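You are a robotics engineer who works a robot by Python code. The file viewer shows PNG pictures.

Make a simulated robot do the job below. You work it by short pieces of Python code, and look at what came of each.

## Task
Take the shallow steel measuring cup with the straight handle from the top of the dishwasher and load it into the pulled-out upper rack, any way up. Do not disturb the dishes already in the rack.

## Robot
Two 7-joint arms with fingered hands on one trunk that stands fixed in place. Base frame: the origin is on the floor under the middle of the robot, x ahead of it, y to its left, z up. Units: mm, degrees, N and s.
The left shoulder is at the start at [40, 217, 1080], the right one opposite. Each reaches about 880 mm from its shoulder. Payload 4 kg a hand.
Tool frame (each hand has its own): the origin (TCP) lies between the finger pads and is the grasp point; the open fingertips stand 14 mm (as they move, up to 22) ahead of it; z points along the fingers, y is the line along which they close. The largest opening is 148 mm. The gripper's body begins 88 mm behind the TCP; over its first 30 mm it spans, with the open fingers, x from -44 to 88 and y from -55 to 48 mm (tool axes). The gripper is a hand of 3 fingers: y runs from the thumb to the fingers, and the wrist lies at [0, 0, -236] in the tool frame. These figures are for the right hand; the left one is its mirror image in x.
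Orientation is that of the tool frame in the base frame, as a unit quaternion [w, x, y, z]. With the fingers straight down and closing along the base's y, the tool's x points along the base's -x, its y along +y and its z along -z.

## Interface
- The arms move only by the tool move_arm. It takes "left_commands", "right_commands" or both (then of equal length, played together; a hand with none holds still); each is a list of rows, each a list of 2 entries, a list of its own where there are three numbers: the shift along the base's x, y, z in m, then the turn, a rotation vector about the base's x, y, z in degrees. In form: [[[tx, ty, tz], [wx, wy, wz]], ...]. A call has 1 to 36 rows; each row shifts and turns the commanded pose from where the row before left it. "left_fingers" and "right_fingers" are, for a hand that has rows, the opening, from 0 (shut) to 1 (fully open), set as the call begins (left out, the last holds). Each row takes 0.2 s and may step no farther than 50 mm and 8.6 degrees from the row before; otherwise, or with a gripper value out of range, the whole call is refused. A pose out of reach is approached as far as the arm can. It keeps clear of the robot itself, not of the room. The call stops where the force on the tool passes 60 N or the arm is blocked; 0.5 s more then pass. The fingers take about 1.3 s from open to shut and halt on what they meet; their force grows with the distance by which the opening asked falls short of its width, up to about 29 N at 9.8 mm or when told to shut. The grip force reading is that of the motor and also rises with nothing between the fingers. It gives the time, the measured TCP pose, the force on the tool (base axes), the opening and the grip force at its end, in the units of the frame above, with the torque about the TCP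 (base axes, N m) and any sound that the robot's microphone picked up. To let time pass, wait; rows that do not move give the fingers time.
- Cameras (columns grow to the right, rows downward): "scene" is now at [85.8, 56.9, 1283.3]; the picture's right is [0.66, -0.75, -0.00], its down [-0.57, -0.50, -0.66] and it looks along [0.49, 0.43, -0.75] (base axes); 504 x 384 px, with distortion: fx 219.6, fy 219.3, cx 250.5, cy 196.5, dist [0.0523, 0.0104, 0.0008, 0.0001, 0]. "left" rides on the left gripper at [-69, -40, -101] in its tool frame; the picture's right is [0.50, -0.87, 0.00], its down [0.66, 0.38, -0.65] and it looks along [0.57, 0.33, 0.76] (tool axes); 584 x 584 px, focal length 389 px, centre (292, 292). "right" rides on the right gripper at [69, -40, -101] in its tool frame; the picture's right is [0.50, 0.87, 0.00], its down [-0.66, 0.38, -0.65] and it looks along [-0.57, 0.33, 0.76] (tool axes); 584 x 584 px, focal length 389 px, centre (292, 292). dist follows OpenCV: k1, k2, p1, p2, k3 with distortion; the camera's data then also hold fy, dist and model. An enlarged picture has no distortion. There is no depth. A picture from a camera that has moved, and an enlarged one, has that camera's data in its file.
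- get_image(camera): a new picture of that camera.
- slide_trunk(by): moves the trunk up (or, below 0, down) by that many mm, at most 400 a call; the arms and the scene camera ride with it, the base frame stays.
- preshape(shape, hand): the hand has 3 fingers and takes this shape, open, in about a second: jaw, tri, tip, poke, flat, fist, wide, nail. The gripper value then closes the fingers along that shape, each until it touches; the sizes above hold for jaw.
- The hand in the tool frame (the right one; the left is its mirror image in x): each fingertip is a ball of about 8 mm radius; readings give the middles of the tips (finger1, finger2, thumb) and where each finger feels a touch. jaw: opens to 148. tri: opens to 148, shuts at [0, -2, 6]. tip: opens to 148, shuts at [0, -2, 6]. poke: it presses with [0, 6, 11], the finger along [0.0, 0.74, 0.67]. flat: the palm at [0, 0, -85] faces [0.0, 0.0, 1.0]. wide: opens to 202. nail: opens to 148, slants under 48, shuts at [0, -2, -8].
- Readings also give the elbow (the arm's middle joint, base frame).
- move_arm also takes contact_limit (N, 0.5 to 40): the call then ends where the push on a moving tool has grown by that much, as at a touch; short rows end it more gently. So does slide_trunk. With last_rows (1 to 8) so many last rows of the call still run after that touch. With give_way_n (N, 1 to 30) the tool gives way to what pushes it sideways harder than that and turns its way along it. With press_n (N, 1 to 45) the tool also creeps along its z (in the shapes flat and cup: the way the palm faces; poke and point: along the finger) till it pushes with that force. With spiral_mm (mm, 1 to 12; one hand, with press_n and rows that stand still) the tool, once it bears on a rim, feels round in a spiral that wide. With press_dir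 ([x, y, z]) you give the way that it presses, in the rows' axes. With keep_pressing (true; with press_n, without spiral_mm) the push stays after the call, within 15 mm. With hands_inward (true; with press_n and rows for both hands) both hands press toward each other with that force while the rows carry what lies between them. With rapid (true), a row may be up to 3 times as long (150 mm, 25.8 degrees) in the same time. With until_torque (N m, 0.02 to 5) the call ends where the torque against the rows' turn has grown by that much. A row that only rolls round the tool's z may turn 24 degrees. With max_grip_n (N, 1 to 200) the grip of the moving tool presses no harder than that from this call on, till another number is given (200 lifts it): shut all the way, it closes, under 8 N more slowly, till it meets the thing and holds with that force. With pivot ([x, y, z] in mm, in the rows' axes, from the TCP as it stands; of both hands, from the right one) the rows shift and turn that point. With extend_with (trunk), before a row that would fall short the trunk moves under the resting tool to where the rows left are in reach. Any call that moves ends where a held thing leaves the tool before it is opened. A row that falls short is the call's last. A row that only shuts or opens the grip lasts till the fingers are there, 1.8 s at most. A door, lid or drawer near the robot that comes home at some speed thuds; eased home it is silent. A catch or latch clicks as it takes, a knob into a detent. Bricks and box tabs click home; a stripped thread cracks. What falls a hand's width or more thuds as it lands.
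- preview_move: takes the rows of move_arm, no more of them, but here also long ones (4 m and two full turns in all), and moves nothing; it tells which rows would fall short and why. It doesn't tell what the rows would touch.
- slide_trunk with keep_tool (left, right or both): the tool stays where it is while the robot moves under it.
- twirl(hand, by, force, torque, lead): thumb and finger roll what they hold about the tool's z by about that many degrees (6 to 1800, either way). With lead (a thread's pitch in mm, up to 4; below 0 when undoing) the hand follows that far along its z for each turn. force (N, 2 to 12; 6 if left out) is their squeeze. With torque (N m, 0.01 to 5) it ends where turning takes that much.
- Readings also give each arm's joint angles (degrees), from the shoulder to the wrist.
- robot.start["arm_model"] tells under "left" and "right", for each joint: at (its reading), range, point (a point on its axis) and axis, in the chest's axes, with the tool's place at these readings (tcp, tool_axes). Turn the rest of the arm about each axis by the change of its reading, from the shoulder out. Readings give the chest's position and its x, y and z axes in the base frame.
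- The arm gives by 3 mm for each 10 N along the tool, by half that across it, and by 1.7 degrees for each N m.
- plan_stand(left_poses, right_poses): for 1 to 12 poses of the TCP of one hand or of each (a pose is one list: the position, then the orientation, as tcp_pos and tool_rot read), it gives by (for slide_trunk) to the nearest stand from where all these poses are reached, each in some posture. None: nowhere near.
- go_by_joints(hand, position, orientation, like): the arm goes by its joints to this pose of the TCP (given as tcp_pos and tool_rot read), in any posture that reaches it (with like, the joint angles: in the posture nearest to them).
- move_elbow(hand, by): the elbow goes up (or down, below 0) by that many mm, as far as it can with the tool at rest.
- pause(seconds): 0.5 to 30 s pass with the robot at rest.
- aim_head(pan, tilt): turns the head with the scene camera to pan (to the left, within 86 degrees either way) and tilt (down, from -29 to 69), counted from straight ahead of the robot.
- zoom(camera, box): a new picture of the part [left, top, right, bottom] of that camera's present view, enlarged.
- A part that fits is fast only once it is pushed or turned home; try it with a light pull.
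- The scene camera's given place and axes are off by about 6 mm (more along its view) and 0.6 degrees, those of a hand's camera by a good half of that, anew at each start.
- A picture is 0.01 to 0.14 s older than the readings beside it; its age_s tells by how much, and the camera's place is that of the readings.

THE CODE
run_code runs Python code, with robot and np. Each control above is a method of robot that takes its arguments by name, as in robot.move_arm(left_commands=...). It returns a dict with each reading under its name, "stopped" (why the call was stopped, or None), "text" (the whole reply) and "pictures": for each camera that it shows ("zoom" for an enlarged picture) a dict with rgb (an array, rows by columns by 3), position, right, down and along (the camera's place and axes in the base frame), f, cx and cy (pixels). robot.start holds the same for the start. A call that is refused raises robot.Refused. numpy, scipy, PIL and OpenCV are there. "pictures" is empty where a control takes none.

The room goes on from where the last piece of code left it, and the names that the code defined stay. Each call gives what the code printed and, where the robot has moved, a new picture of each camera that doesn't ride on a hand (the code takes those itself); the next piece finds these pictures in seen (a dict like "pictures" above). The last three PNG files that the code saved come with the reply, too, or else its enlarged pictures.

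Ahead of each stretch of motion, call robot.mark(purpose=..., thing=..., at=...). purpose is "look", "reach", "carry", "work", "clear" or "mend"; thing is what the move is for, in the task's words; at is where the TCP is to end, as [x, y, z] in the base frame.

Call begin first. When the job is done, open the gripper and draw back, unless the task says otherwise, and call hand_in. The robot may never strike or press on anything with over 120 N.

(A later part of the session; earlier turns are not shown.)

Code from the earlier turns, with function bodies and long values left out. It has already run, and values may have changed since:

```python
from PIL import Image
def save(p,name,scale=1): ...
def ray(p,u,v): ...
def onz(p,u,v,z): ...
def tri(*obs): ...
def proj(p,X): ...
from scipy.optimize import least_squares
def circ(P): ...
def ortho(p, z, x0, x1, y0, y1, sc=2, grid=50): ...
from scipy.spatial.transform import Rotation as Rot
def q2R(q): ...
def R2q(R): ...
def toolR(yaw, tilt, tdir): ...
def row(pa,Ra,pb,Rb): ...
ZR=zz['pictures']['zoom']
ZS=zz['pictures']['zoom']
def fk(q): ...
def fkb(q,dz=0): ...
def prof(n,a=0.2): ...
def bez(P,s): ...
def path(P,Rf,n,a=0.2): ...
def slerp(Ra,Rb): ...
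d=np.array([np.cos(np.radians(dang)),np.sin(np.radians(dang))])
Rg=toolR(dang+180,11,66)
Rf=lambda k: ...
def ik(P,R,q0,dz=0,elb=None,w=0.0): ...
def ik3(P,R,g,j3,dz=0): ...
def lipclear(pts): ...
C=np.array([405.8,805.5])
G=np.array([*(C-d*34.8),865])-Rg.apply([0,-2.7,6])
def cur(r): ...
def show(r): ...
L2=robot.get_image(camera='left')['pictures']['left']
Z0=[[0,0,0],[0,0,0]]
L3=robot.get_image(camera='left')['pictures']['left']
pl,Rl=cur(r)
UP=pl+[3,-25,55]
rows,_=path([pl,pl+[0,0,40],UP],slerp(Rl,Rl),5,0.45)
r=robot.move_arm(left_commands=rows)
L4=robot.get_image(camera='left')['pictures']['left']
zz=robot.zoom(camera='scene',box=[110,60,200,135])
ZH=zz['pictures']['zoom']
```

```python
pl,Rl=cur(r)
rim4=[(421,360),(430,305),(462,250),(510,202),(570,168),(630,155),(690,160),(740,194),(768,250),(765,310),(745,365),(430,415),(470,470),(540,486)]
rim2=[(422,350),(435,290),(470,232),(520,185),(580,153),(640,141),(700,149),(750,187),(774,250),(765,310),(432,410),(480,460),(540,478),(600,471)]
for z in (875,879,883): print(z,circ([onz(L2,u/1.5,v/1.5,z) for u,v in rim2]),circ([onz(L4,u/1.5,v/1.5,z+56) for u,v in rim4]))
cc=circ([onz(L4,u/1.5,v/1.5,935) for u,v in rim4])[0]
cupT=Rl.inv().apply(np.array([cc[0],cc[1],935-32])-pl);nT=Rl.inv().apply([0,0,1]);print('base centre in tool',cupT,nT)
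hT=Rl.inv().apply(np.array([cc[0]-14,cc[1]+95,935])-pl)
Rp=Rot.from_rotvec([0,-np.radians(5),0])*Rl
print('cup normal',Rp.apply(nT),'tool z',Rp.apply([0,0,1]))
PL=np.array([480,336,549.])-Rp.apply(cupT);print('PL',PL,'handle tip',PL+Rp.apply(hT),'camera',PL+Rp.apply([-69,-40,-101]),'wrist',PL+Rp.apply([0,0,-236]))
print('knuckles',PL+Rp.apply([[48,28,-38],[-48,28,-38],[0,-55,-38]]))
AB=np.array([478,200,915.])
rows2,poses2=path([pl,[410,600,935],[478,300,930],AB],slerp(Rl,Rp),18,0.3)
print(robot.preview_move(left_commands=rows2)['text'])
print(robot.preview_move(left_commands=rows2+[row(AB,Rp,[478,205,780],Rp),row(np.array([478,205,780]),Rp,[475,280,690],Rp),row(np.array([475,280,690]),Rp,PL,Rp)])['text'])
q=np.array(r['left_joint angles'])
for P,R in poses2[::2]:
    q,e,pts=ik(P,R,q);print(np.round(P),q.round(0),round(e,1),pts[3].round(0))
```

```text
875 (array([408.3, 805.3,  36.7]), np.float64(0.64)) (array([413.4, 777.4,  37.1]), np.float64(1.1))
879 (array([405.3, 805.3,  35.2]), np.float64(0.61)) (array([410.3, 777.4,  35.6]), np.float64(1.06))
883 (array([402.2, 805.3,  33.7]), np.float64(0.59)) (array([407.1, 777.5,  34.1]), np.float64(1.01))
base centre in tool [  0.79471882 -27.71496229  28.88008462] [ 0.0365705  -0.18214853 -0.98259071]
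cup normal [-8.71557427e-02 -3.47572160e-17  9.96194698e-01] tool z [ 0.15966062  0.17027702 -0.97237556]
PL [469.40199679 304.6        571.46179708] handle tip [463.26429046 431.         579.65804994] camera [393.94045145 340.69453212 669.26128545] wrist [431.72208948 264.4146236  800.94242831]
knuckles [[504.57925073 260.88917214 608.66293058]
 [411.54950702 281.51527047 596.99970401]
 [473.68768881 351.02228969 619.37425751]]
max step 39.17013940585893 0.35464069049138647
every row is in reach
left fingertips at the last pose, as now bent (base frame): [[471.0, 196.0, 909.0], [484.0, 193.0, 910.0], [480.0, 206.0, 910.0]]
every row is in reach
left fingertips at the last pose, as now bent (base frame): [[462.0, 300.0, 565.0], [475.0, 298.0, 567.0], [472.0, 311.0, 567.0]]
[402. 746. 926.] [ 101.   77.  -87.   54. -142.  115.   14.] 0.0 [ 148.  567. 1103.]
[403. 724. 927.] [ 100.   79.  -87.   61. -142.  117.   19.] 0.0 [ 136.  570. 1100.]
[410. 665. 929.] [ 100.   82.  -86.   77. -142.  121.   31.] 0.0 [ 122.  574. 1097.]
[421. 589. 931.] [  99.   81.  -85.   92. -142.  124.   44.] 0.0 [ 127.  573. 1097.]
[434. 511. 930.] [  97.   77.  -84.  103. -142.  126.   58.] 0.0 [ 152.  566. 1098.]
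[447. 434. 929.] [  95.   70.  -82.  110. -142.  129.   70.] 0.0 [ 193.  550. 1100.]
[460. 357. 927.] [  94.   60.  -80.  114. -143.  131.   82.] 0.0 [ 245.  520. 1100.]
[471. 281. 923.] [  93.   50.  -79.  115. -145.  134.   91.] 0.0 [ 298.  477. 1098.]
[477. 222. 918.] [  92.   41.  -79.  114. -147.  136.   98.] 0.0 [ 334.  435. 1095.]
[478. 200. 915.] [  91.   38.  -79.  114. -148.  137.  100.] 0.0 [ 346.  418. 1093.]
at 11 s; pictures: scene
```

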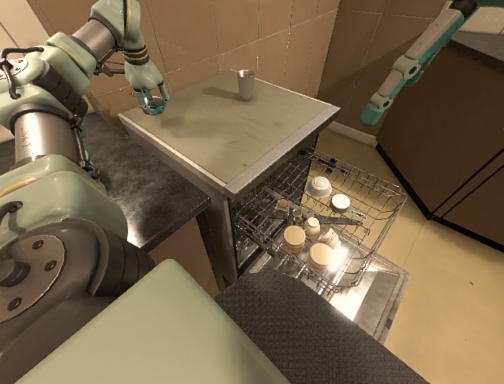

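```python
# knuckle and camera housing sizes, from the pictures already taken
def onplane(p,u,v,P,n):
    o,dd=ray(p,u,v);return o+dd*((P-o)@n)/(dd@n)
for nm,uv,dirn in (('f1',(213,416),(-.866,.5)),('thumb',(660,415),(0,-1))):
    n=np.array([dirn[1],-dirn[0],0.]);camT=np.array([-69,-40,-101.]);n*=np.sign(n@camT)
    X=onplane(L4,uv[0]/1.5,uv[1]/1.5,pl+Rl.apply(n*8),Rl.apply(n));XT=Rl.inv().apply(X-pl);print(nm,XT.round(),round(XT[:2]@dirn))
n=np.array([-.5,.866,0]);X=onplane(ZH,68/2,193/2,pl,Rl.apply(n));print('housing low',Rl.inv().apply(X-pl).round())
robot.mark(purpose='carry',thing='shallow steel measuring cup',at=[488,303,573])
r=robot.slide_trunk(by=200,keep_tool='left');show(r);print(r['right_tcp_pos'])
L5=robot.get_image(camera='left')['pictures']['left'];R5=robot.get_image(camera='right')['pictures']['right']
Image.fromarray(np.hstack([L5['rgb'],R5['rgb']])).save('lr.png')
```

```text
f1 [-40.  14. -39.] 42
thumb [ -8. -39. -37.] 39
housing low [-76. -44. -96.]
stopped None
clock: 14.5
left_tcp_pos: [401.9, 744.2, 925.9]
left_tool_rot: [-0.089, 0.99, -0.106, 0.028]
left_ft_force: [0.0, -0.7, 0.1]
left_wrist_torque: [-0.04, 0.01, 0.03]
left_finger_gap: 3.7
left_gripper_force: 13.2
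left_shape: jaw
left_fingertips: [[-7.7, 5.5, 4.5], [6.5, 4.2, 4.4], [0.1, -7.8, 6.4]]
left_touch: [[-4.8, -0.6, 5.8], [5.9, 0.1, 7.1], [0.2, -3.4, 5.1]]
left_joint angles: [71.7, 76.2, -91.4, 53.1, -111.0, 75.4, 35.2]
left_elbow: [150.2, 565.0, 1242.1]
trunk travel left (down, up): [-450.0, 56.0]
chest position: [5.3, 4.8, 1278.8]
chest axes: [[1.0, 0.0, -0.0039], [0.0, 1.0, -0.003], [0.0039, 0.003, 1.0]]
head pan, tilt: [41.2, 48.7]
[446.3, 75.8, 1345.8]
at 15 s; pictures: scene, lr.png
```

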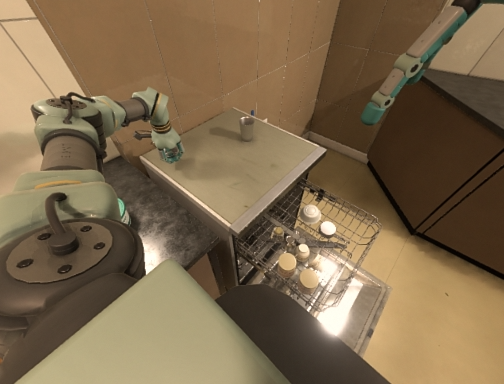

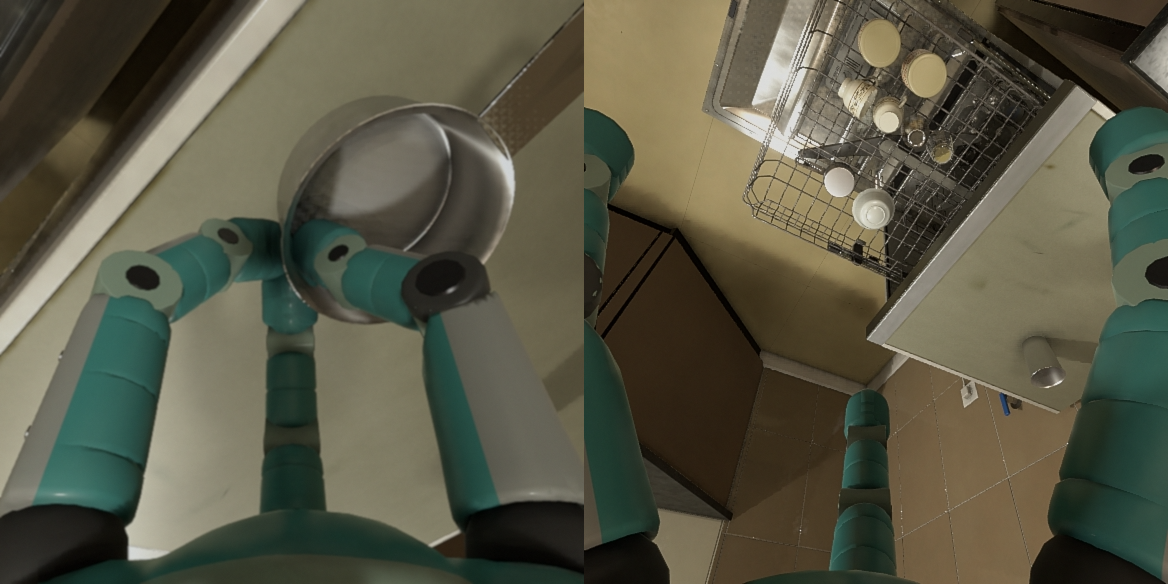

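```python
pl,Rl=cur(r);chest=np.array(r['chest position'])
Rp=Rot.from_rotvec([0,-np.radians(4),0])*Rot.from_rotvec([0,0,np.radians(14)])*Rl
PL=np.array([485,336,551.])-Rp.apply(cupT)
camT=np.array([-69,-40,-101.])
kn=np.array([[36,21,-38],[-36,21,-38],[0,-40,-38.]])
print('PL',PL,'handle',PL+Rp.apply(hT),'cam',PL+Rp.apply(camT),'wrist',PL+Rp.apply([0,0,-236]),'kn',PL+Rp.apply(kn))
# body points (tool frame) with radii
ex=np.cross(nT,[0,1,0]);ex/=np.linalg.norm(ex);ey=np.cross(nT,ex)
B=[(cupT+33*(np.cos(a)*ex+np.sin(a)*ey),1) for a in np.arange(0,6.28,.4)]+[(cupT+32*nT+36*(np.cos(a)*ex+np.sin(a)*ey),1) for a in np.arange(0,6.28,.4)]
B+=[(hT,8),(camT,18),(np.array([0,0,-236.]),42),(np.array([0,0,-180.]),34),(np.array([0,0,-110.]),48),(np.array([0,0,5.]),16)]+[(k,11) for k in kn]+[(k*[1,1,0]*.95+[0,0,-80],11) for k in kn]
BP=np.array([b[0] for b in B]);BR=np.array([b[1] for b in B])
def dbox(S,lo,hi): return np.linalg.norm(S-np.clip(S,lo,hi),axis=1)
def dcyl(S,c,rad,top):
    a=np.maximum(np.linalg.norm(S[:,:2]-c,axis=1)-rad,0);b=np.maximum(S[:,2]-top,0);return np.hypot(a,b)
def clear(P,R):
    S=P+R.apply(BP)
    return {k:round(float((v-BR).min())) for k,v in dict(top=dbox(S,[350,345,805],[965,965,849]),jar=dcyl(S,[477,202],42,650),wall=dbox(S,[400,-20,540],[412,480,652]),steel=dcyl(S,[588,259],37,608),glass=dcyl(S,[588,325],30,612)).items()}
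M=np.array([487,232,745.])
rows2,poses2=path([pl,[420,520,935],[480,110,975],[490,150,880],M],lambda k:slerp(Rl,Rp)(min(1,k*1.15)),24,0.28)
q=np.array(r['left_joint angles'])
for P,R in poses2:
    q,e,pts=ik(P,R,q);print(P.round(),clear(P,R),pts[3].round(),round(lipclear(pts)))
rows3,poses3=path([M,[487,295,700],PL+[0,-2,90],PL+[0,0,22]],slerp(Rp,Rp),10,0.4)
for P,R in poses3+[(PL,Rp)]:
    q,e,pts=ik(P,R,q);print(P.round(),clear(P,R),pts[3].round(),round(lipclear(pts)),round(e))
print(robot.preview_move(left_commands=rows2+rows3+[[[0,0,-.035],[0,0,0]]])['text'])
```

```text
PL [482.628301   303.45218589 574.19105088] handle [446.29014728 424.79118746 580.37128415] cam [402.14928355 322.35031561 672.82161633] wrist [459.17678693 260.21815205 805.0088249 ] kn [[515.61091405 276.84912009 611.41233681]
 [444.0454679  274.8595255  603.76848757]
 [476.99319791 335.79829912 618.53036269]]
max step 37.55680758422774 0.8748233005058532
[402. 744. 926.] {'top': 53, 'jar': 551, 'wall': 362, 'steel': 553, 'glass': 509} [ 157.  565. 1240.] 314
[402. 740. 926.] {'top': 53, 'jar': 547, 'wall': 359, 'steel': 550, 'glass': 506} [ 154.  566. 1241.] 315
[403. 727. 927.] {'top': 53, 'jar': 537, 'wall': 350, 'steel': 541, 'glass': 498} [ 148.  568. 1244.] 315
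[405. 706. 928.] {'top': 54, 'jar': 521, 'wall': 337, 'steel': 527, 'glass': 483} [ 140.  571. 1247.] 316
[408. 679. 929.] {'top': 56, 'jar': 500, 'wall': 321, 'steel': 508, 'glass': 463} [ 133.  573. 1250.] 318
[411. 647. 931.] {'top': 57, 'jar': 476, 'wall': 303, 'steel': 485, 'glass': 441} [ 130.  574. 1252.] 319
[415. 611. 933.] {'top': 59, 'jar': 449, 'wall': 287, 'steel': 459, 'glass': 418} [ 131.  573. 1252.] 321
[419. 574. 934.] {'top': 60, 'jar': 420, 'wall': 274, 'steel': 435, 'glass': 396} [ 137.  572. 1251.] 323
[424. 536. 936.] {'top': 62, 'jar': 393, 'wall': 266, 'steel': 411, 'glass': 376} [ 147.  569. 1249.] 324
[429. 499. 937.] {'top': 63, 'jar': 368, 'wall': 261, 'steel': 390, 'glass': 358} [ 162.  564. 1246.] 325
[434. 462. 938.] {'top': 63, 'jar': 343, 'wall': 260, 'steel': 370, 'glass': 343} [ 180.  556. 1241.] 326
[439. 425. 938.] {'top': 63, 'jar': 320, 'wall': 260, 'steel': 353, 'glass': 330} [ 201.  546. 1236.] 326
[444. 388. 937.] {'top': 62, 'jar': 300, 'wall': 259, 'steel': 337, 'glass': 320} [ 225.  533. 1231.] 325
[450. 351. 935.] {'top': 60, 'jar': 282, 'wall': 257, 'steel': 324, 'glass': 311} [ 250.  516. 1224.] 325
[456. 314. 931.] {'top': 57, 'jar': 267, 'wall': 254, 'steel': 312, 'glass': 304} [ 275.  495. 1216.] 328
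[462. 277. 925.] {'top': 52, 'jar': 254, 'wall': 248, 'steel': 301, 'glass': 297} [ 299.  470. 1208.] 328
[468. 242. 916.] {'top': 57, 'jar': 240, 'wall': 239, 'steel': 289, 'glass': 288} [ 320.  443. 1197.] 324
[475. 209. 898.] {'top': 49, 'jar': 222, 'wall': 223, 'steel': 271, 'glass': 274} [ 336.  415. 1182.] 312
[482. 189. 868.] {'top': 35, 'jar': 192, 'wall': 194, 'steel': 241, 'glass': 248} [ 342.  392. 1161.] 291
[486. 189. 833.] {'top': 26, 'jar': 156, 'wall': 160, 'steel': 206, 'glass': 214} [ 337.  384. 1139.] 263
[487. 200. 802.] {'top': 15, 'jar': 126, 'wall': 132, 'steel': 175, 'glass': 182} [ 328.  385. 1122.] 239
[487. 213. 778.] {'top': 16, 'jar': 101, 'wall': 109, 'steel': 151, 'glass': 157} [ 320.  387. 1109.] 218
[487. 223. 760.] {'top': 31, 'jar': 84, 'wall': 93, 'steel': 133, 'glass': 138} [ 313.  388. 1101.] 202
[487. 230. 749.] {'top': 42, 'jar': 73, 'wall': 83, 'steel': 122, 'glass': 127} [ 309.  388. 1095.] 192
[487. 232. 745.] {'top': 46, 'jar': 69, 'wall': 80, 'steel': 119, 'glass': 123} [ 308.  389. 1093.] 189
max step 24.36010903393672 0.0
[487. 232. 745.] {'top': 46, 'jar': 69, 'wall': 80, 'steel': 119, 'glass': 123} [ 308.  389. 1093.] 189 0
[487. 236. 742.] {'top': 49, 'jar': 67, 'wall': 78, 'steel': 116, 'glass': 119} [ 306.  390. 1092.] 185 0
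[487. 247. 734.] {'top': 57, 'jar': 59, 'wall': 71, 'steel': 108, 'glass': 110} [ 302.  394. 1089.] 176 0
[487. 262. 720.] {'top': 46, 'jar': 49, 'wall': 61, 'steel': 97, 'glass': 96} [ 295.  398. 1084.] 160 0
[486. 277. 702.] {'top': 31, 'jar': 43, 'wall': 49, 'steel': 84, 'glass': 78} [ 288.  399. 1076.] 139 0
[485. 290. 681.] {'top': 26, 'jar': 38, 'wall': 42, 'steel': 71, 'glass': 61} [ 282.  395. 1066.] 118 0
[484. 297. 658.] {'top': 30, 'jar': 38, 'wall': 30, 'steel': 60, 'glass': 46} [ 278.  386. 1054.] 99 0
[483. 301. 635.] {'top': 42, 'jar': 27, 'wall': 24, 'steel': 56, 'glass': 39} [ 274.  371. 1041.] 84 0
[483. 303. 614.] {'top': 43, 'jar': 26, 'wall': 21, 'steel': 46, 'glass': 40} [ 273.  355. 1030.] 74 0
[483. 303. 601.] {'top': 43, 'jar': 23, 'wall': 21, 'steel': 37, 'glass': 39} [ 272.  342. 1022.] 70 0
[483. 303. 596.] {'top': 43, 'jar': 19, 'wall': 21, 'steel': 34, 'glass': 39} [ 272.  336. 1019.] 69 0
[483. 303. 574.] {'top': 43, 'jar': 3, 'wall': 3, 'steel': 27, 'glass': 39} [ 272.  304. 1007.] 70 0
every row is in reach
left fingertips at the last pose, as now bent (base frame): [[476.0, 300.0, 556.0], [490.0, 300.0, 557.0], [483.0, 313.0, 557.0]]
at 15 s; pictures: scene
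```

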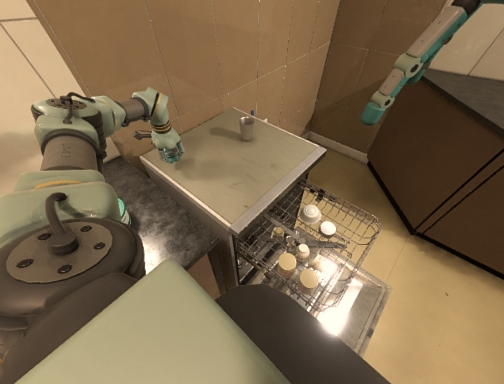

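```python
M=np.array([487,224,742.])
rows2,poses2=path([pl,[420,520,935],[480,100,980],[490,125,870],M],lambda k:slerp(Rl,Rp)(min(1,k*1.15)),24,0.28)
print([clear(P,R)['top'] for P,R in poses2])
pv=robot.preview_move(left_commands=rows2);print(pv['text'])
assert 'every row' in pv['text']
robot.mark(purpose='carry',thing='shallow steel measuring cup',at=PL.round().tolist())
r=robot.move_arm(left_commands=rows2);show(r)
L6=robot.get_image(camera='left')['pictures']['left'];save(L6,'l6.png',2)
zz=robot.zoom(camera='scene',box=[200,170,340,300]);ZS6=zz['pictures']['zoom'];save(ZS6,'zs6.png',2.4)
zz=robot.zoom(camera='right',box=[260,0,520,240]);ZR6=zz['pictures']['zoom'];save(ZR6,'zr6.png',1.8)
```

```text
max step 38.54125413976517 0.8748233005058532
[53, 53, 53, 54, 56, 57, 59, 61, 62, 63, 64, 64, 63, 60, 56, 53, 63, 52, 46, 41, 29, 26, 36, 45, 49]
every row is in reach
left fingertips at the last pose, as now bent (base frame): [[480.0, 220.0, 736.0], [494.0, 220.0, 738.0], [488.0, 233.0, 738.0]]
stopped None
clock: 20.4
left_tcp_pos: [486.8, 223.9, 740.6]
left_tool_rot: [-0.091, 0.994, 0.019, 0.053]
left_ft_force: [-0.2, 0.5, 0.1]
left_wrist_torque: [-0.04, 0.0, 0.0]
left_finger_gap: 3.5
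left_gripper_force: 14.2
left_shape: jaw
left_fingertips: [[-6.2, 4.7, 4.0], [7.1, 4.8, 4.4], [0.1, -7.8, 6.4]]
left_touch: [[-4.8, 0.7, 5.8], [5.2, 0.0, 6.2], [-0.1, -3.0, 6.2]]
left_joint angles: [58.3, 31.7, -97.4, 84.9, -152.8, 85.3, 132.8]
left_elbow: [315.1, 385.4, 1104.3]
left joints allow a turn about the tool's z of: [330.0, -50.0]
trunk travel left (down, up): [-450.0, 56.0]
chest position: [5.3, 1.6, 1278.2]
chest axes: [[1.0, 0.0, -0.0046], [0.0, 1.0, -0.0013], [0.0046, 0.0013, 1.0]]
head pan, tilt: [41.2, 48.7]
at 20 s; pictures: scene, l6.png, zs6.png, zr6.png
```

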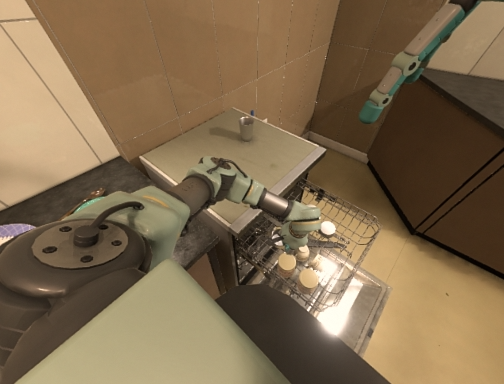

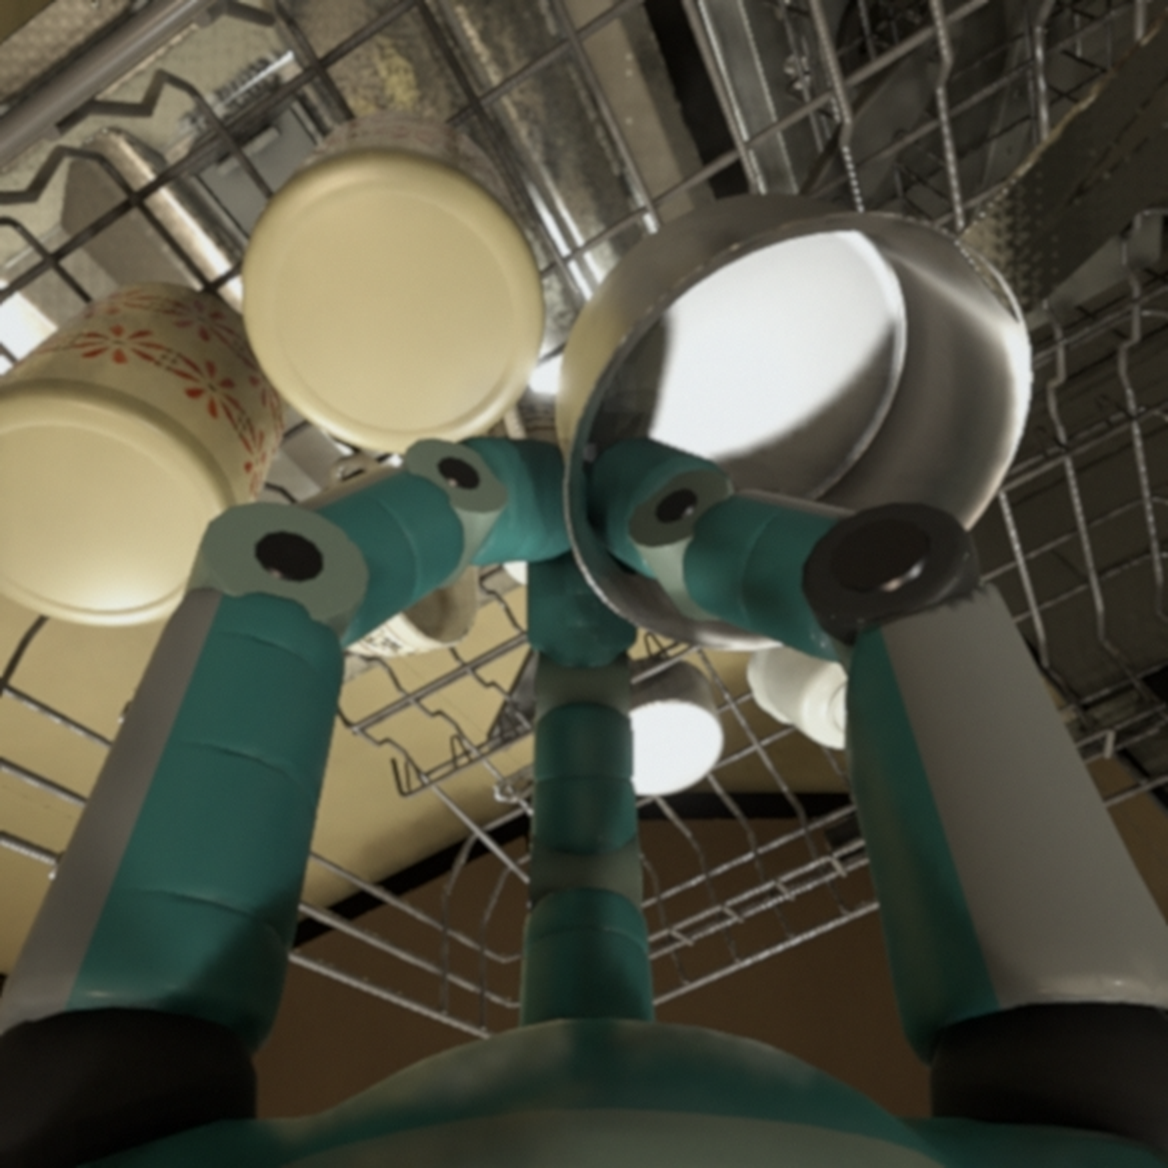

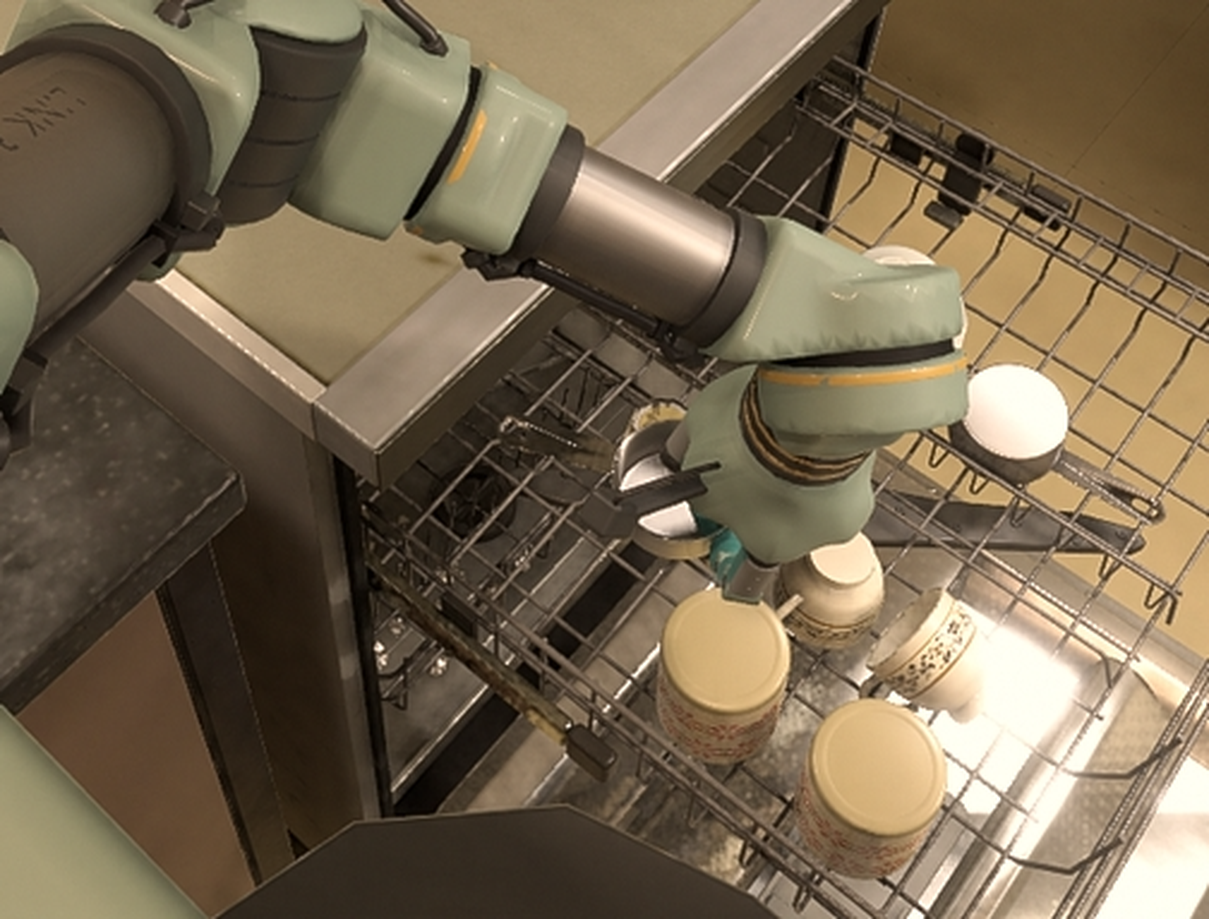

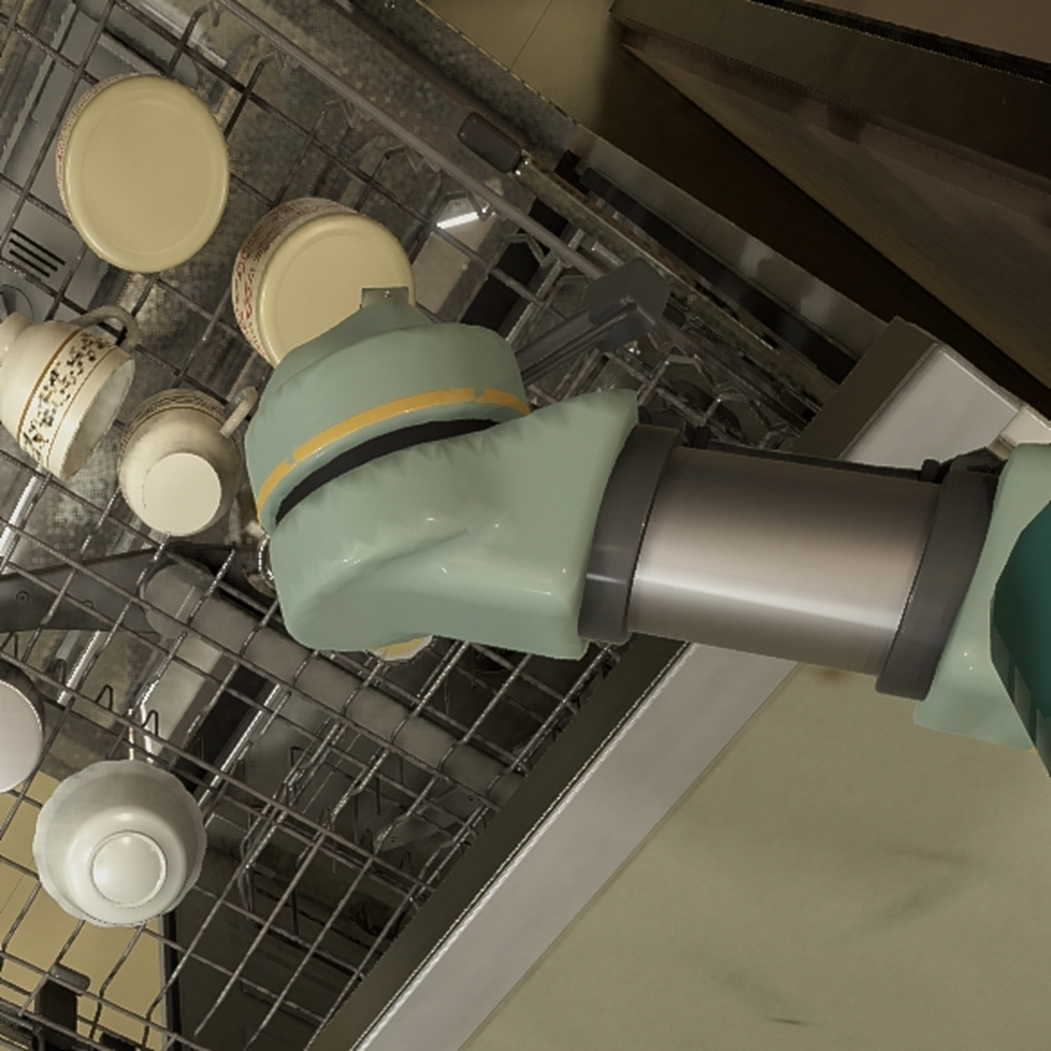

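```python
print('jar',tri((L6,393/2,298/2),(ZS6,726/2.4,648/2.4)),tri((L6,393/2,298/2),(ZS,883/2.4,570/2.4)))
jarL=[(243,295),(262,225),(315,168),(385,150),(460,168),(520,225),(543,305),(520,385),(470,432),(340,437),(275,385)]
for z in (635,640,645): print(z,circ([onz(L6,u/2,v/2,z) for u,v in jarL]))
print('kink319',tri((L6,845/2,118/2),(ZS,668/2.4,410/2.4)),'kink356',tri((L6,945/2,66/2),(ZS,587/2.4,355/2.4)))
for z in (545,550,555): print(z,[onz(L6,u/2,v/2,z).round(0)[:2] for u,v in [(845,118),(945,66),(745,150),(645,210),(815,20),(700,10),(575,40)]])
print('rim',[onz(L6,u/2,v/2,648).round(0) for u,v in [(0,135),(180,5)]])
a=ortho(L6,550,380,640,150,460,3,25);Image.fromarray(a).save('oa.png')
pl,Rl=cur(r)
rim6=[(568,480),(583,410),(625,335),(690,270),(770,228),(850,212),(930,222),(990,262),(1027,340),(1022,420),(990,490),(575,560),(625,620),(720,647)]
def planefit(p,px,sc,P,R,rad=35.6):
    rays=[ray(p,u/sc,v/sc) for u,v in px]
    def f(x):
        n=R.apply(nT+[x[3],x[4],0]);n/=np.linalg.norm(n);c=P+R.apply(x[:3])
        return [np.linalg.norm(o+dd*((c-o)@n)/(dd@n)-c)-rad for o,dd in rays]
    o=least_squares(f,[*(cupT+32*nT),0,0]);return o.x.round(3),np.abs(o.fun).max().round(2)
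print(planefit(L6,rim6,2,pl,Rl),cupT+32*nT)
```

```text
jar (array([471. , 202.9, 642.1]), [2.8, 2.8]) (array([469. , 203.5, 647.3]), [2.7, 2.7])
635 (array([475.6, 201.2,  38.3]), np.float64(1.1))
640 (array([473.9, 202.2,  37.4]), np.float64(1.07))
645 (array([472.2, 203.2,  36.5]), np.float64(1.04))
kink319 (array([483.1, 300.7, 645.8]), [16.5, 16.5]) kink356 (array([469.6, 315.7, 673.5]), [13.0, 13.0])
545 [array([531., 357.]), array([535., 395.]), array([522., 321.]), array([521., 280.]), array([498., 355.]), array([476., 321.]), array([463., 282.])]
550 [array([529., 355.]), array([532., 392.]), array([520., 319.]), array([519., 280.]), array([496., 353.]), array([475., 320.]), array([462., 281.])]
555 [array([527., 353.]), array([530., 390.]), array([518., 318.]), array([517., 279.]), array([494., 351.]), array([473., 318.]), array([461., 280.])]
rim [array([401., 161., 648.]), array([402., 205., 648.])]
(array([ 1.545e+00, -3.702e+01, -2.440e+00,  4.100e-02, -1.900e-02]), np.float64(0.49)) [  1.96497484 -33.54371531  -2.56281822]
at 20 s; pictures: oa.png
```

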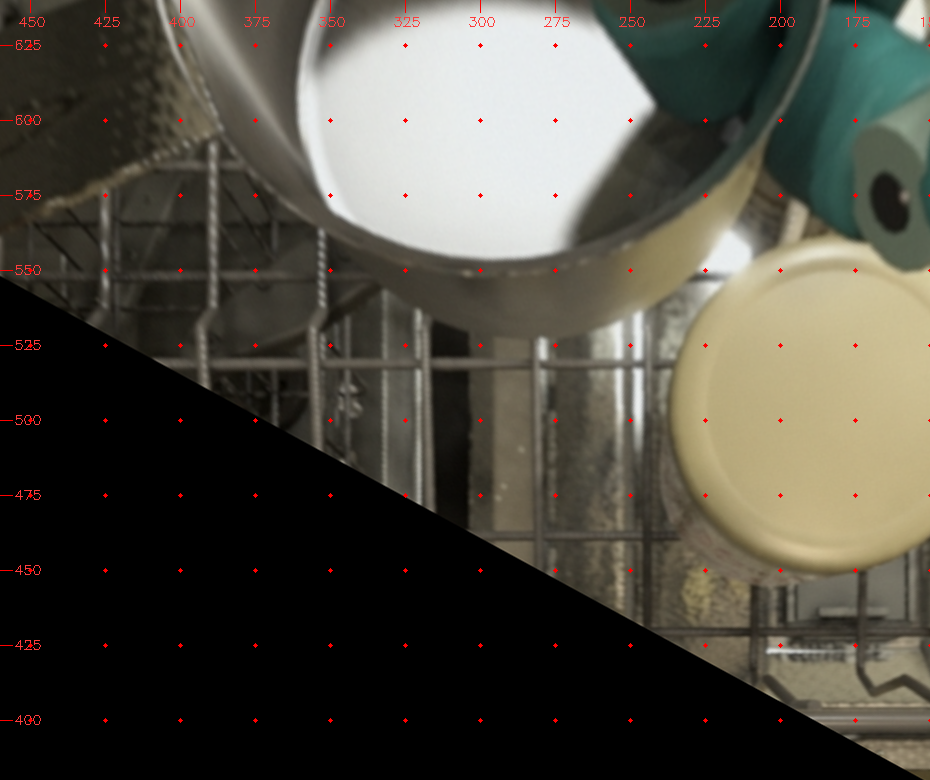

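```python
Rp2=Rot.from_rotvec([0,-np.radians(1.5),0])*Rp
PL=np.array([481,301,573.])
H=PL+[0,0,20]
rows3,poses3=path([pl,[486,292,700],PL+[0,-2,90],H],slerp(Rl,Rp2),11,0.4)
print([tuple(clear(P,R).values()) for P,R in poses3]);print('housing',PL+Rp2.apply([-76,-44,-96]))
pv=robot.preview_move(left_commands=rows3+[[[0,0,-.035],[0,0,0]]]);print(pv['text']);assert 'every row' in pv['text']
robot.mark(purpose='carry',thing='shallow steel measuring cup',at=PL.round().tolist())
r=robot.move_arm(left_commands=rows3);show(r)
L7=robot.get_image(camera='left')['pictures']['left'];save(L7,'l7.png',1.6)
zz=robot.zoom(camera='scene',box=[215,190,325,290]);ZS7=zz['pictures']['zoom'];save(ZS7,'zs7.png',2.4)
zz=robot.zoom(camera='right',box=[290,20,510,220]);ZR7=zz['pictures']['zoom'];save(ZR7,'zr7.png',1.6)
print('lip clear',lipclear(fkb(r['left_joint angles'])[2]))
```

```text
max step 22.610426388107676 0.17157748074130008
[(50, 64, 76, 114, 121), (52, 62, 74, 112, 118), (59, 57, 69, 107, 110), (57, 48, 61, 98, 99), (41, 40, 51, 87, 84), (31, 36, 43, 75, 68), (32, 34, 34, 64, 53), (37, 31, 26, 57, 42), (45, 24, 19, 56, 40), (46, 25, 19, 44, 41), (45, 18, 19, 37, 41), (45, 15, 17, 35, 41)]
housing [391.45087788 324.55142475 664.40177854]
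every row is in reach
left fingertips at the last pose, as now bent (base frame): [[476.0, 297.0, 554.0], [490.0, 297.0, 556.0], [482.0, 310.0, 555.0]]
stopped None
clock: 22.9
left_tcp_pos: [481.4, 301.3, 593.9]
left_tool_rot: [-0.092, 0.993, 0.022, 0.064]
left_ft_force: [-0.3, -0.1, -0.8]
left_wrist_torque: [-0.02, 0.0, -0.01]
left_finger_gap: 3.4
left_gripper_force: 14.0
left_shape: jaw
left_fingertips: [[-6.2, 4.7, 4.0], [7.1, 4.8, 4.4], [0.1, -7.8, 6.4]]
left_touch: [[-5.5, -0.1, 6.1], [4.4, -0.1, 6.3], [0.7, -3.4, 6.3]]
left_joint angles: [42.5, 24.5, -91.4, 48.1, -145.5, 55.7, 123.2]
left_elbow: [269.9, 341.7, 1025.9]
left joints allow a turn about the tool's z of: [310.0, -60.0]
trunk travel left (down, up): [-450.0, 56.0]
chest position: [4.5, 1.6, 1278.8]
chest axes: [[1.0, 0.0, -0.0045], [0.0, 1.0, -0.0013], [0.0045, 0.0013, 1.0]]
head pan, tilt: [41.2, 48.7]
lip clear 68.3521094213092
at 23 s; pictures: scene, l7.png, zs7.png, zr7.png
```

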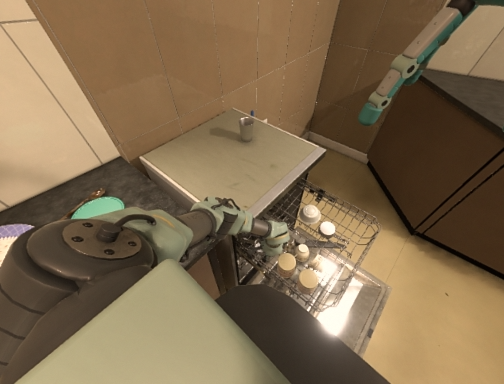

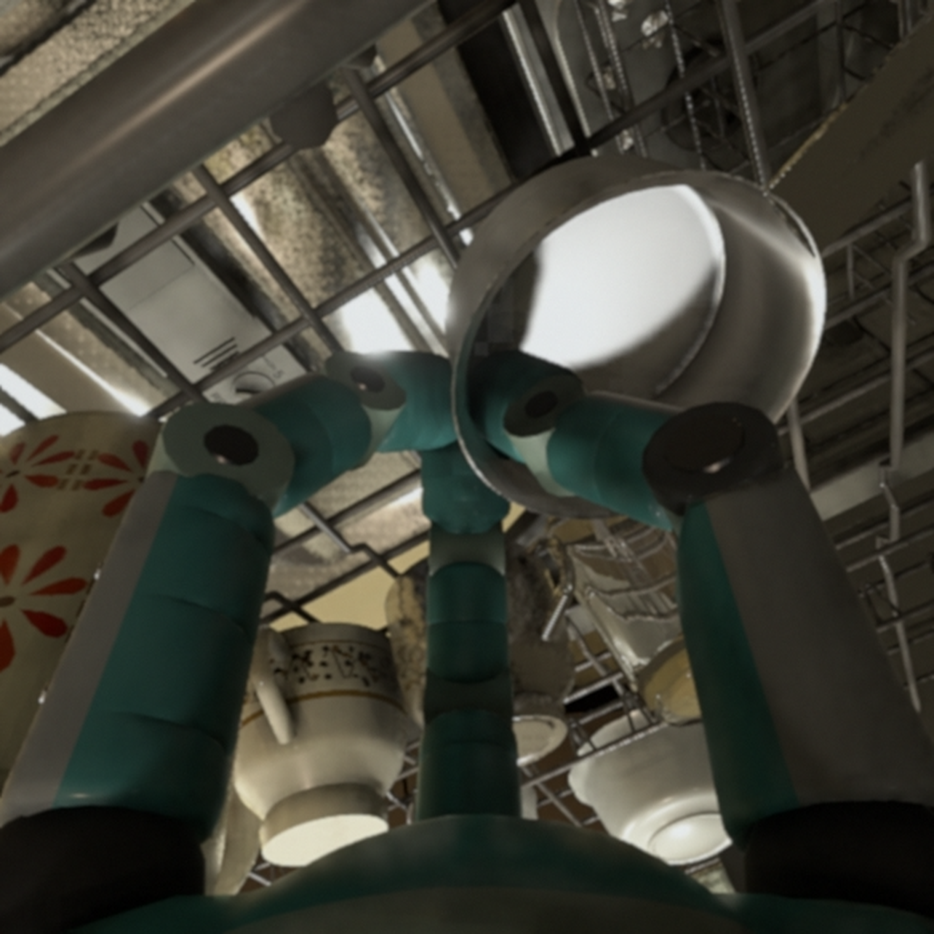

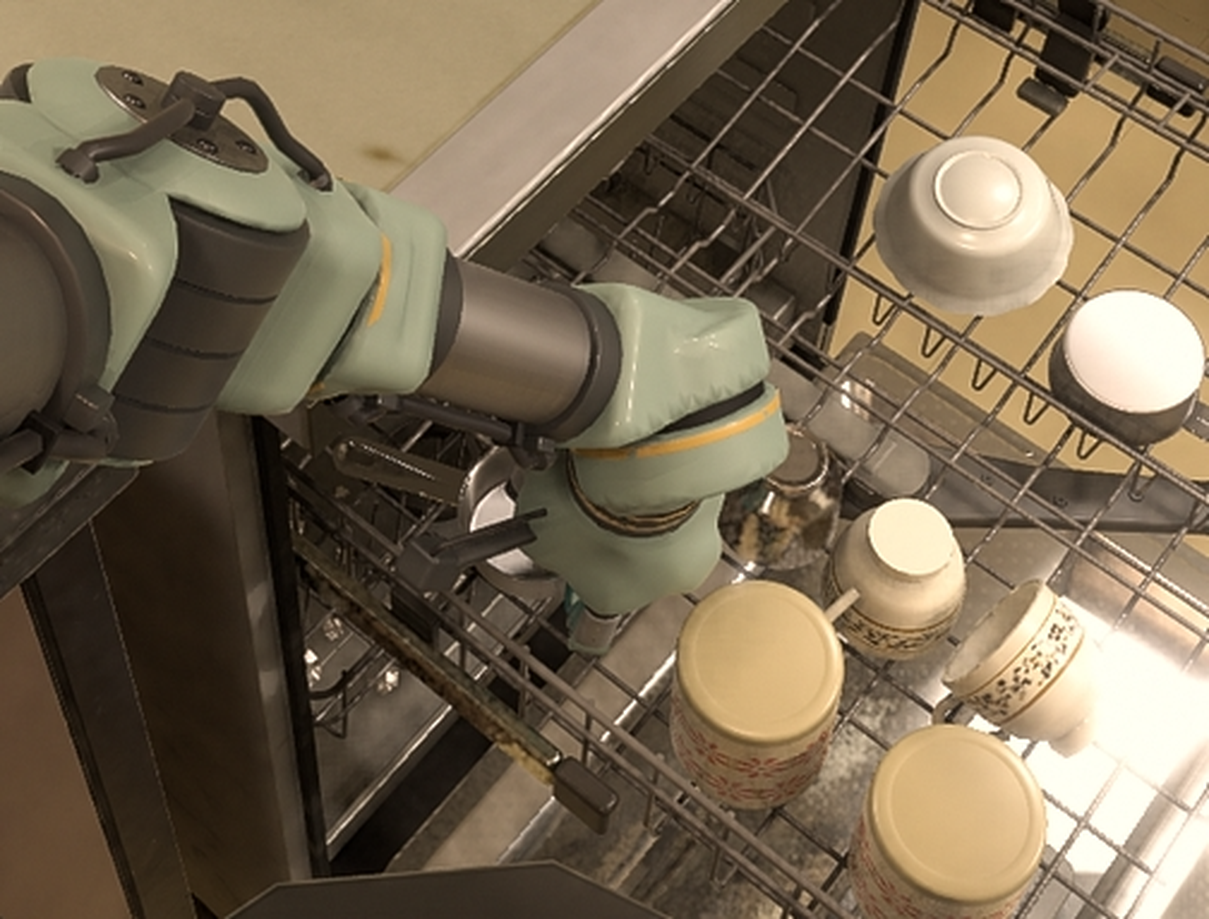

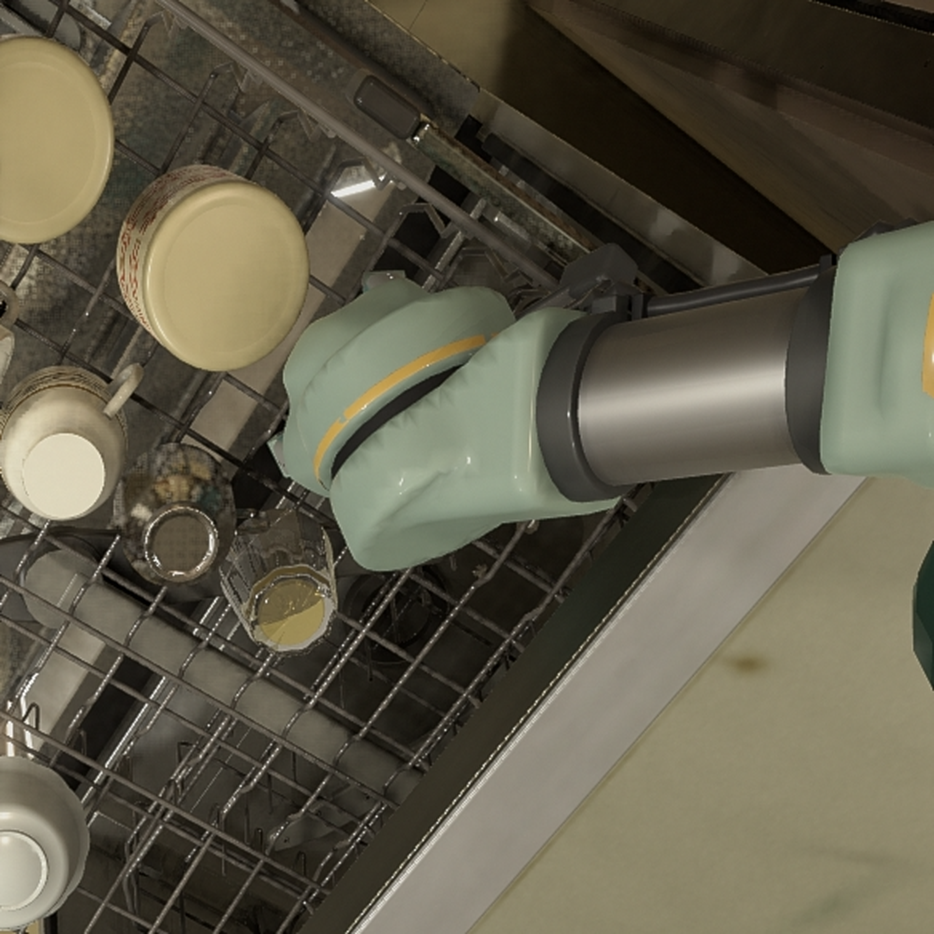

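```python
print(proj(L7,[[462,281,545],[462,245,545],[430,281,540],[430,245,540]])*1.6)
print(tri((L6,575/2,40/2),(L7,441/1.6,238/1.6)),tri((L6,476/2,103/2),(L7,312/1.6,320/1.6)))
for z in (640,645,650): print(z,onz(L7,200/1.6,85/1.6,z).round(),onz(L6,100/2,65/2,z).round())
r=robot.move_arm(left_commands=[[[0,0,-.004],[0,0,0]]]*3+[[[0,0,-.002],[0,0,0]]]*8,contact_limit=2);show(r)
L8=robot.get_image(camera='left')['pictures']['left'];save(L8,'l8.png',1.6)
zz=robot.zoom(camera='scene',box=[230,215,310,285]);ZS8=zz['pictures']['zoom'];save(ZS8,'zs8.png',2.2)
```

```text
[[318.36155737 310.30710183]
 [202.10303954 382.67819815]
 [227.61204356 187.94326463]
 [100.45577107 274.56384269]]
(array([483.4, 302.2, 479.8]), [14.2, 14.2]) (array([482.8, 252.8, 481.2]), [11.5, 11.5])
640 [403. 310. 640.] [402. 184. 640.]
645 [403. 311. 645.] [402. 185. 645.]
650 [402. 312. 650.] [402. 187. 650.]
stopped stopped in row 6 (left hand): the force on the tool changed by as much as was asked; the commanded pose now lies on the row's line, as far along as the tool got
clock: 24.6
left_tcp_pos: [481.1, 302.3, 580.7]
left_tool_rot: [-0.092, 0.993, 0.022, 0.064]
left_ft_force: [0.1, 0.6, 0.3]
left_wrist_torque: [-0.05, -0.01, 0.0]
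left_finger_gap: 3.2
left_gripper_force: 15.1
left_shape: jaw
left_fingertips: [[-6.6, 4.8, 4.0], [7.1, 4.8, 4.4], [0.1, -7.8, 6.4]]
left_touch: [[-5.1, -0.1, 4.5], [6.4, -0.5, 6.1], [0.6, -3.5, 6.9]]
left_joint angles: [41.2, 21.6, -90.2, 41.6, -143.5, 52.6, 120.6]
left_elbow: [271.2, 325.1, 1016.6]
left joints allow a turn about the tool's z of: [310.0, -60.0]
trunk travel left (down, up): [-451.0, 55.0]
chest position: [4.6, 1.7, 1278.8]
chest axes: [[1.0, 0.0, -0.0046], [0.0, 1.0, -0.0014], [0.0046, 0.0014, 1.0]]
head pan, tilt: [41.2, 48.7]
stopped in row 6 (left hand): the force on the tool changed by as much as was asked; the commanded pose now lies on the row's line, as far along as the tool got
at 25 s; pictures: scene, l8.png, zs8.png
```

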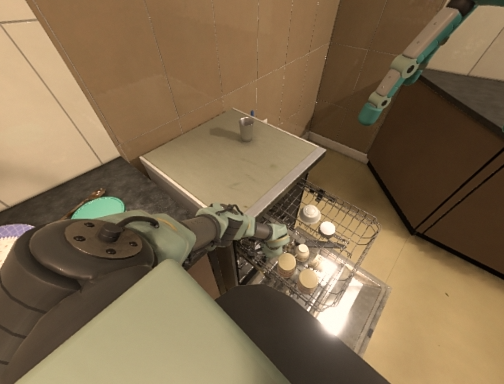

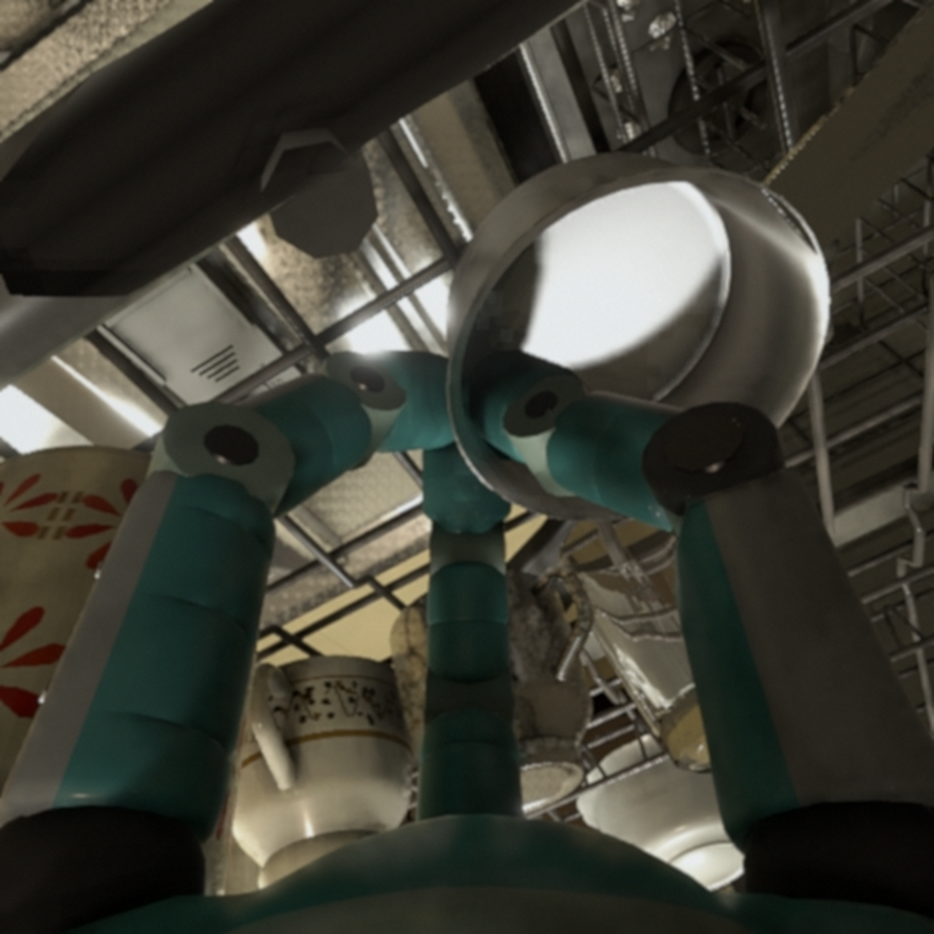

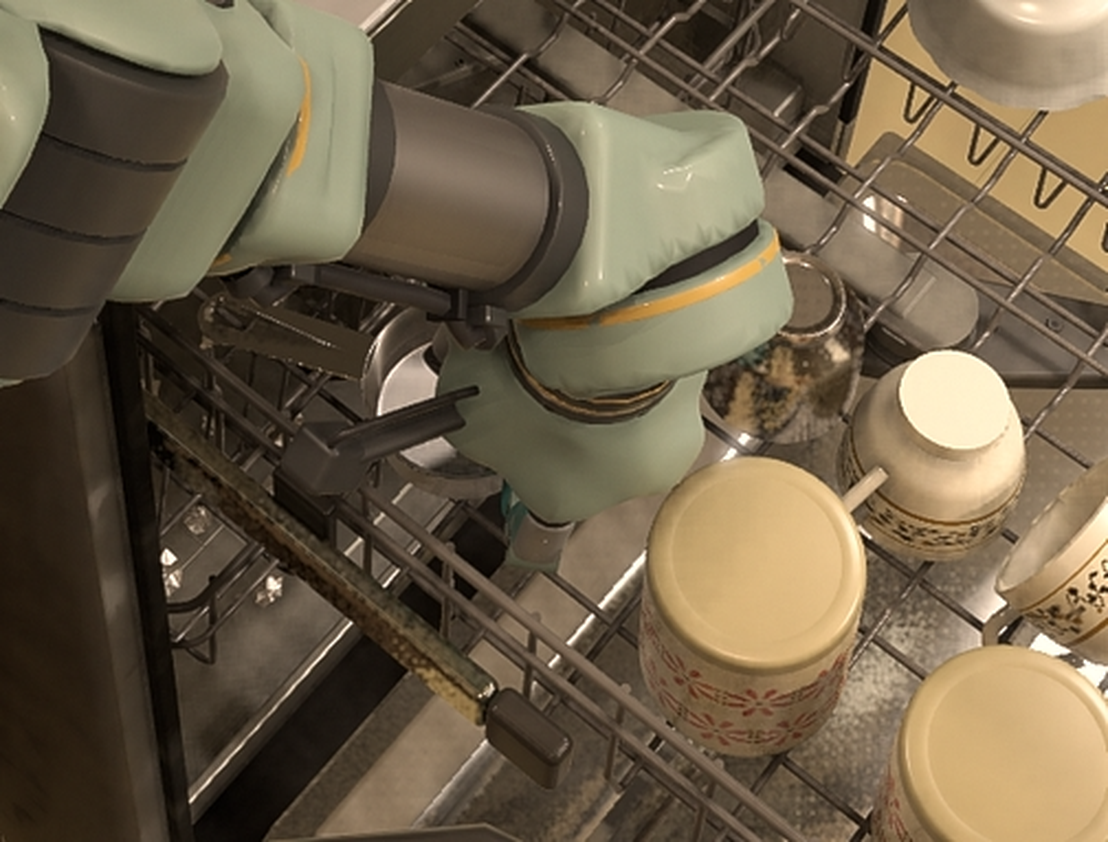

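```python
print(tri((L6,575/2,40/2),(L7,312/1.6,320/1.6)),tri((L6,476/2,103/2),(L7,197/1.6,393/1.6)))
print('318x462',tri((L7,441/1.6,238/1.6),(ZR,508/2,424/2)),'281x462',tri((L7,312/1.6,320/1.6),(ZS8,575/2.2,612/2.2)))
print('kink391',tri((L6,945/2,66/2),(L7,920/1.6,243/1.6)), 'kink427',tri((L6,1033/2,22/2),(L7,920/1.6,243/1.6)))
pl,Rl=cur(r)
rim8=[(449,385),(464,330),(498,268),(550,215),(615,181),(680,167),(745,175),(795,208),(828,270),(825,335),(797,395),(460,450),(500,497)]
x,e=planefit(L8,rim8,1.6,pl,Rl);n=Rl.apply(nT+[x[3],x[4],0]);n/=np.linalg.norm(n);c=pl+Rl.apply(x[:3]);print(x,e,'normal',n,'rim centre',c,'base centre',c-32*n)
print('camera',L8['position'],'housing',pl+Rl.apply([-76,-44,-96]))
print('lip clear',lipclear(fkb(r['left_joint angles'])[2]))
d8=np.abs(L8['rgb'].astype(int)-L7['rgb']).astype(np.uint8)
Image.fromarray(np.hstack([L7['rgb'][60:360,260:584],L8['rgb'][60:360,260:584]])).resize((1296,600),Image.LANCZOS).save('cmp.png')
```

```text
(array([461.1, 280.3, 551.3]), [0.8, 0.8]) (array([460.9, 244.9, 550.7]), [0.1, 0.1])
318x462 (array([465.9, 316.9, 542.6]), [2.2, 2.2]) 281x462 (array([477.1, 266.9, 505.6]), [3.6, 3.6])
kink391 (array([518. , 397.1, 570.9]), [15.8, 15.8]) kink427 (array([535.4, 427.4, 549.6]), [3.0, 3.0])
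[ 1.1310e+00 -3.5366e+01 -3.0740e+00  2.9000e-02 -5.0000e-03] 0.35 normal [-0.06628512  0.00341913  0.99779486] rim centre [479.87855094 336.49781444 590.21315628] base centre [481.99967487 336.38840215 558.28372061]
camera [398.9 319.8 676.1] housing [391.5298839  325.25718617 672.2322998 ]
lip clear 67.3919544963034
at 25 s; pictures: cmp.png
```

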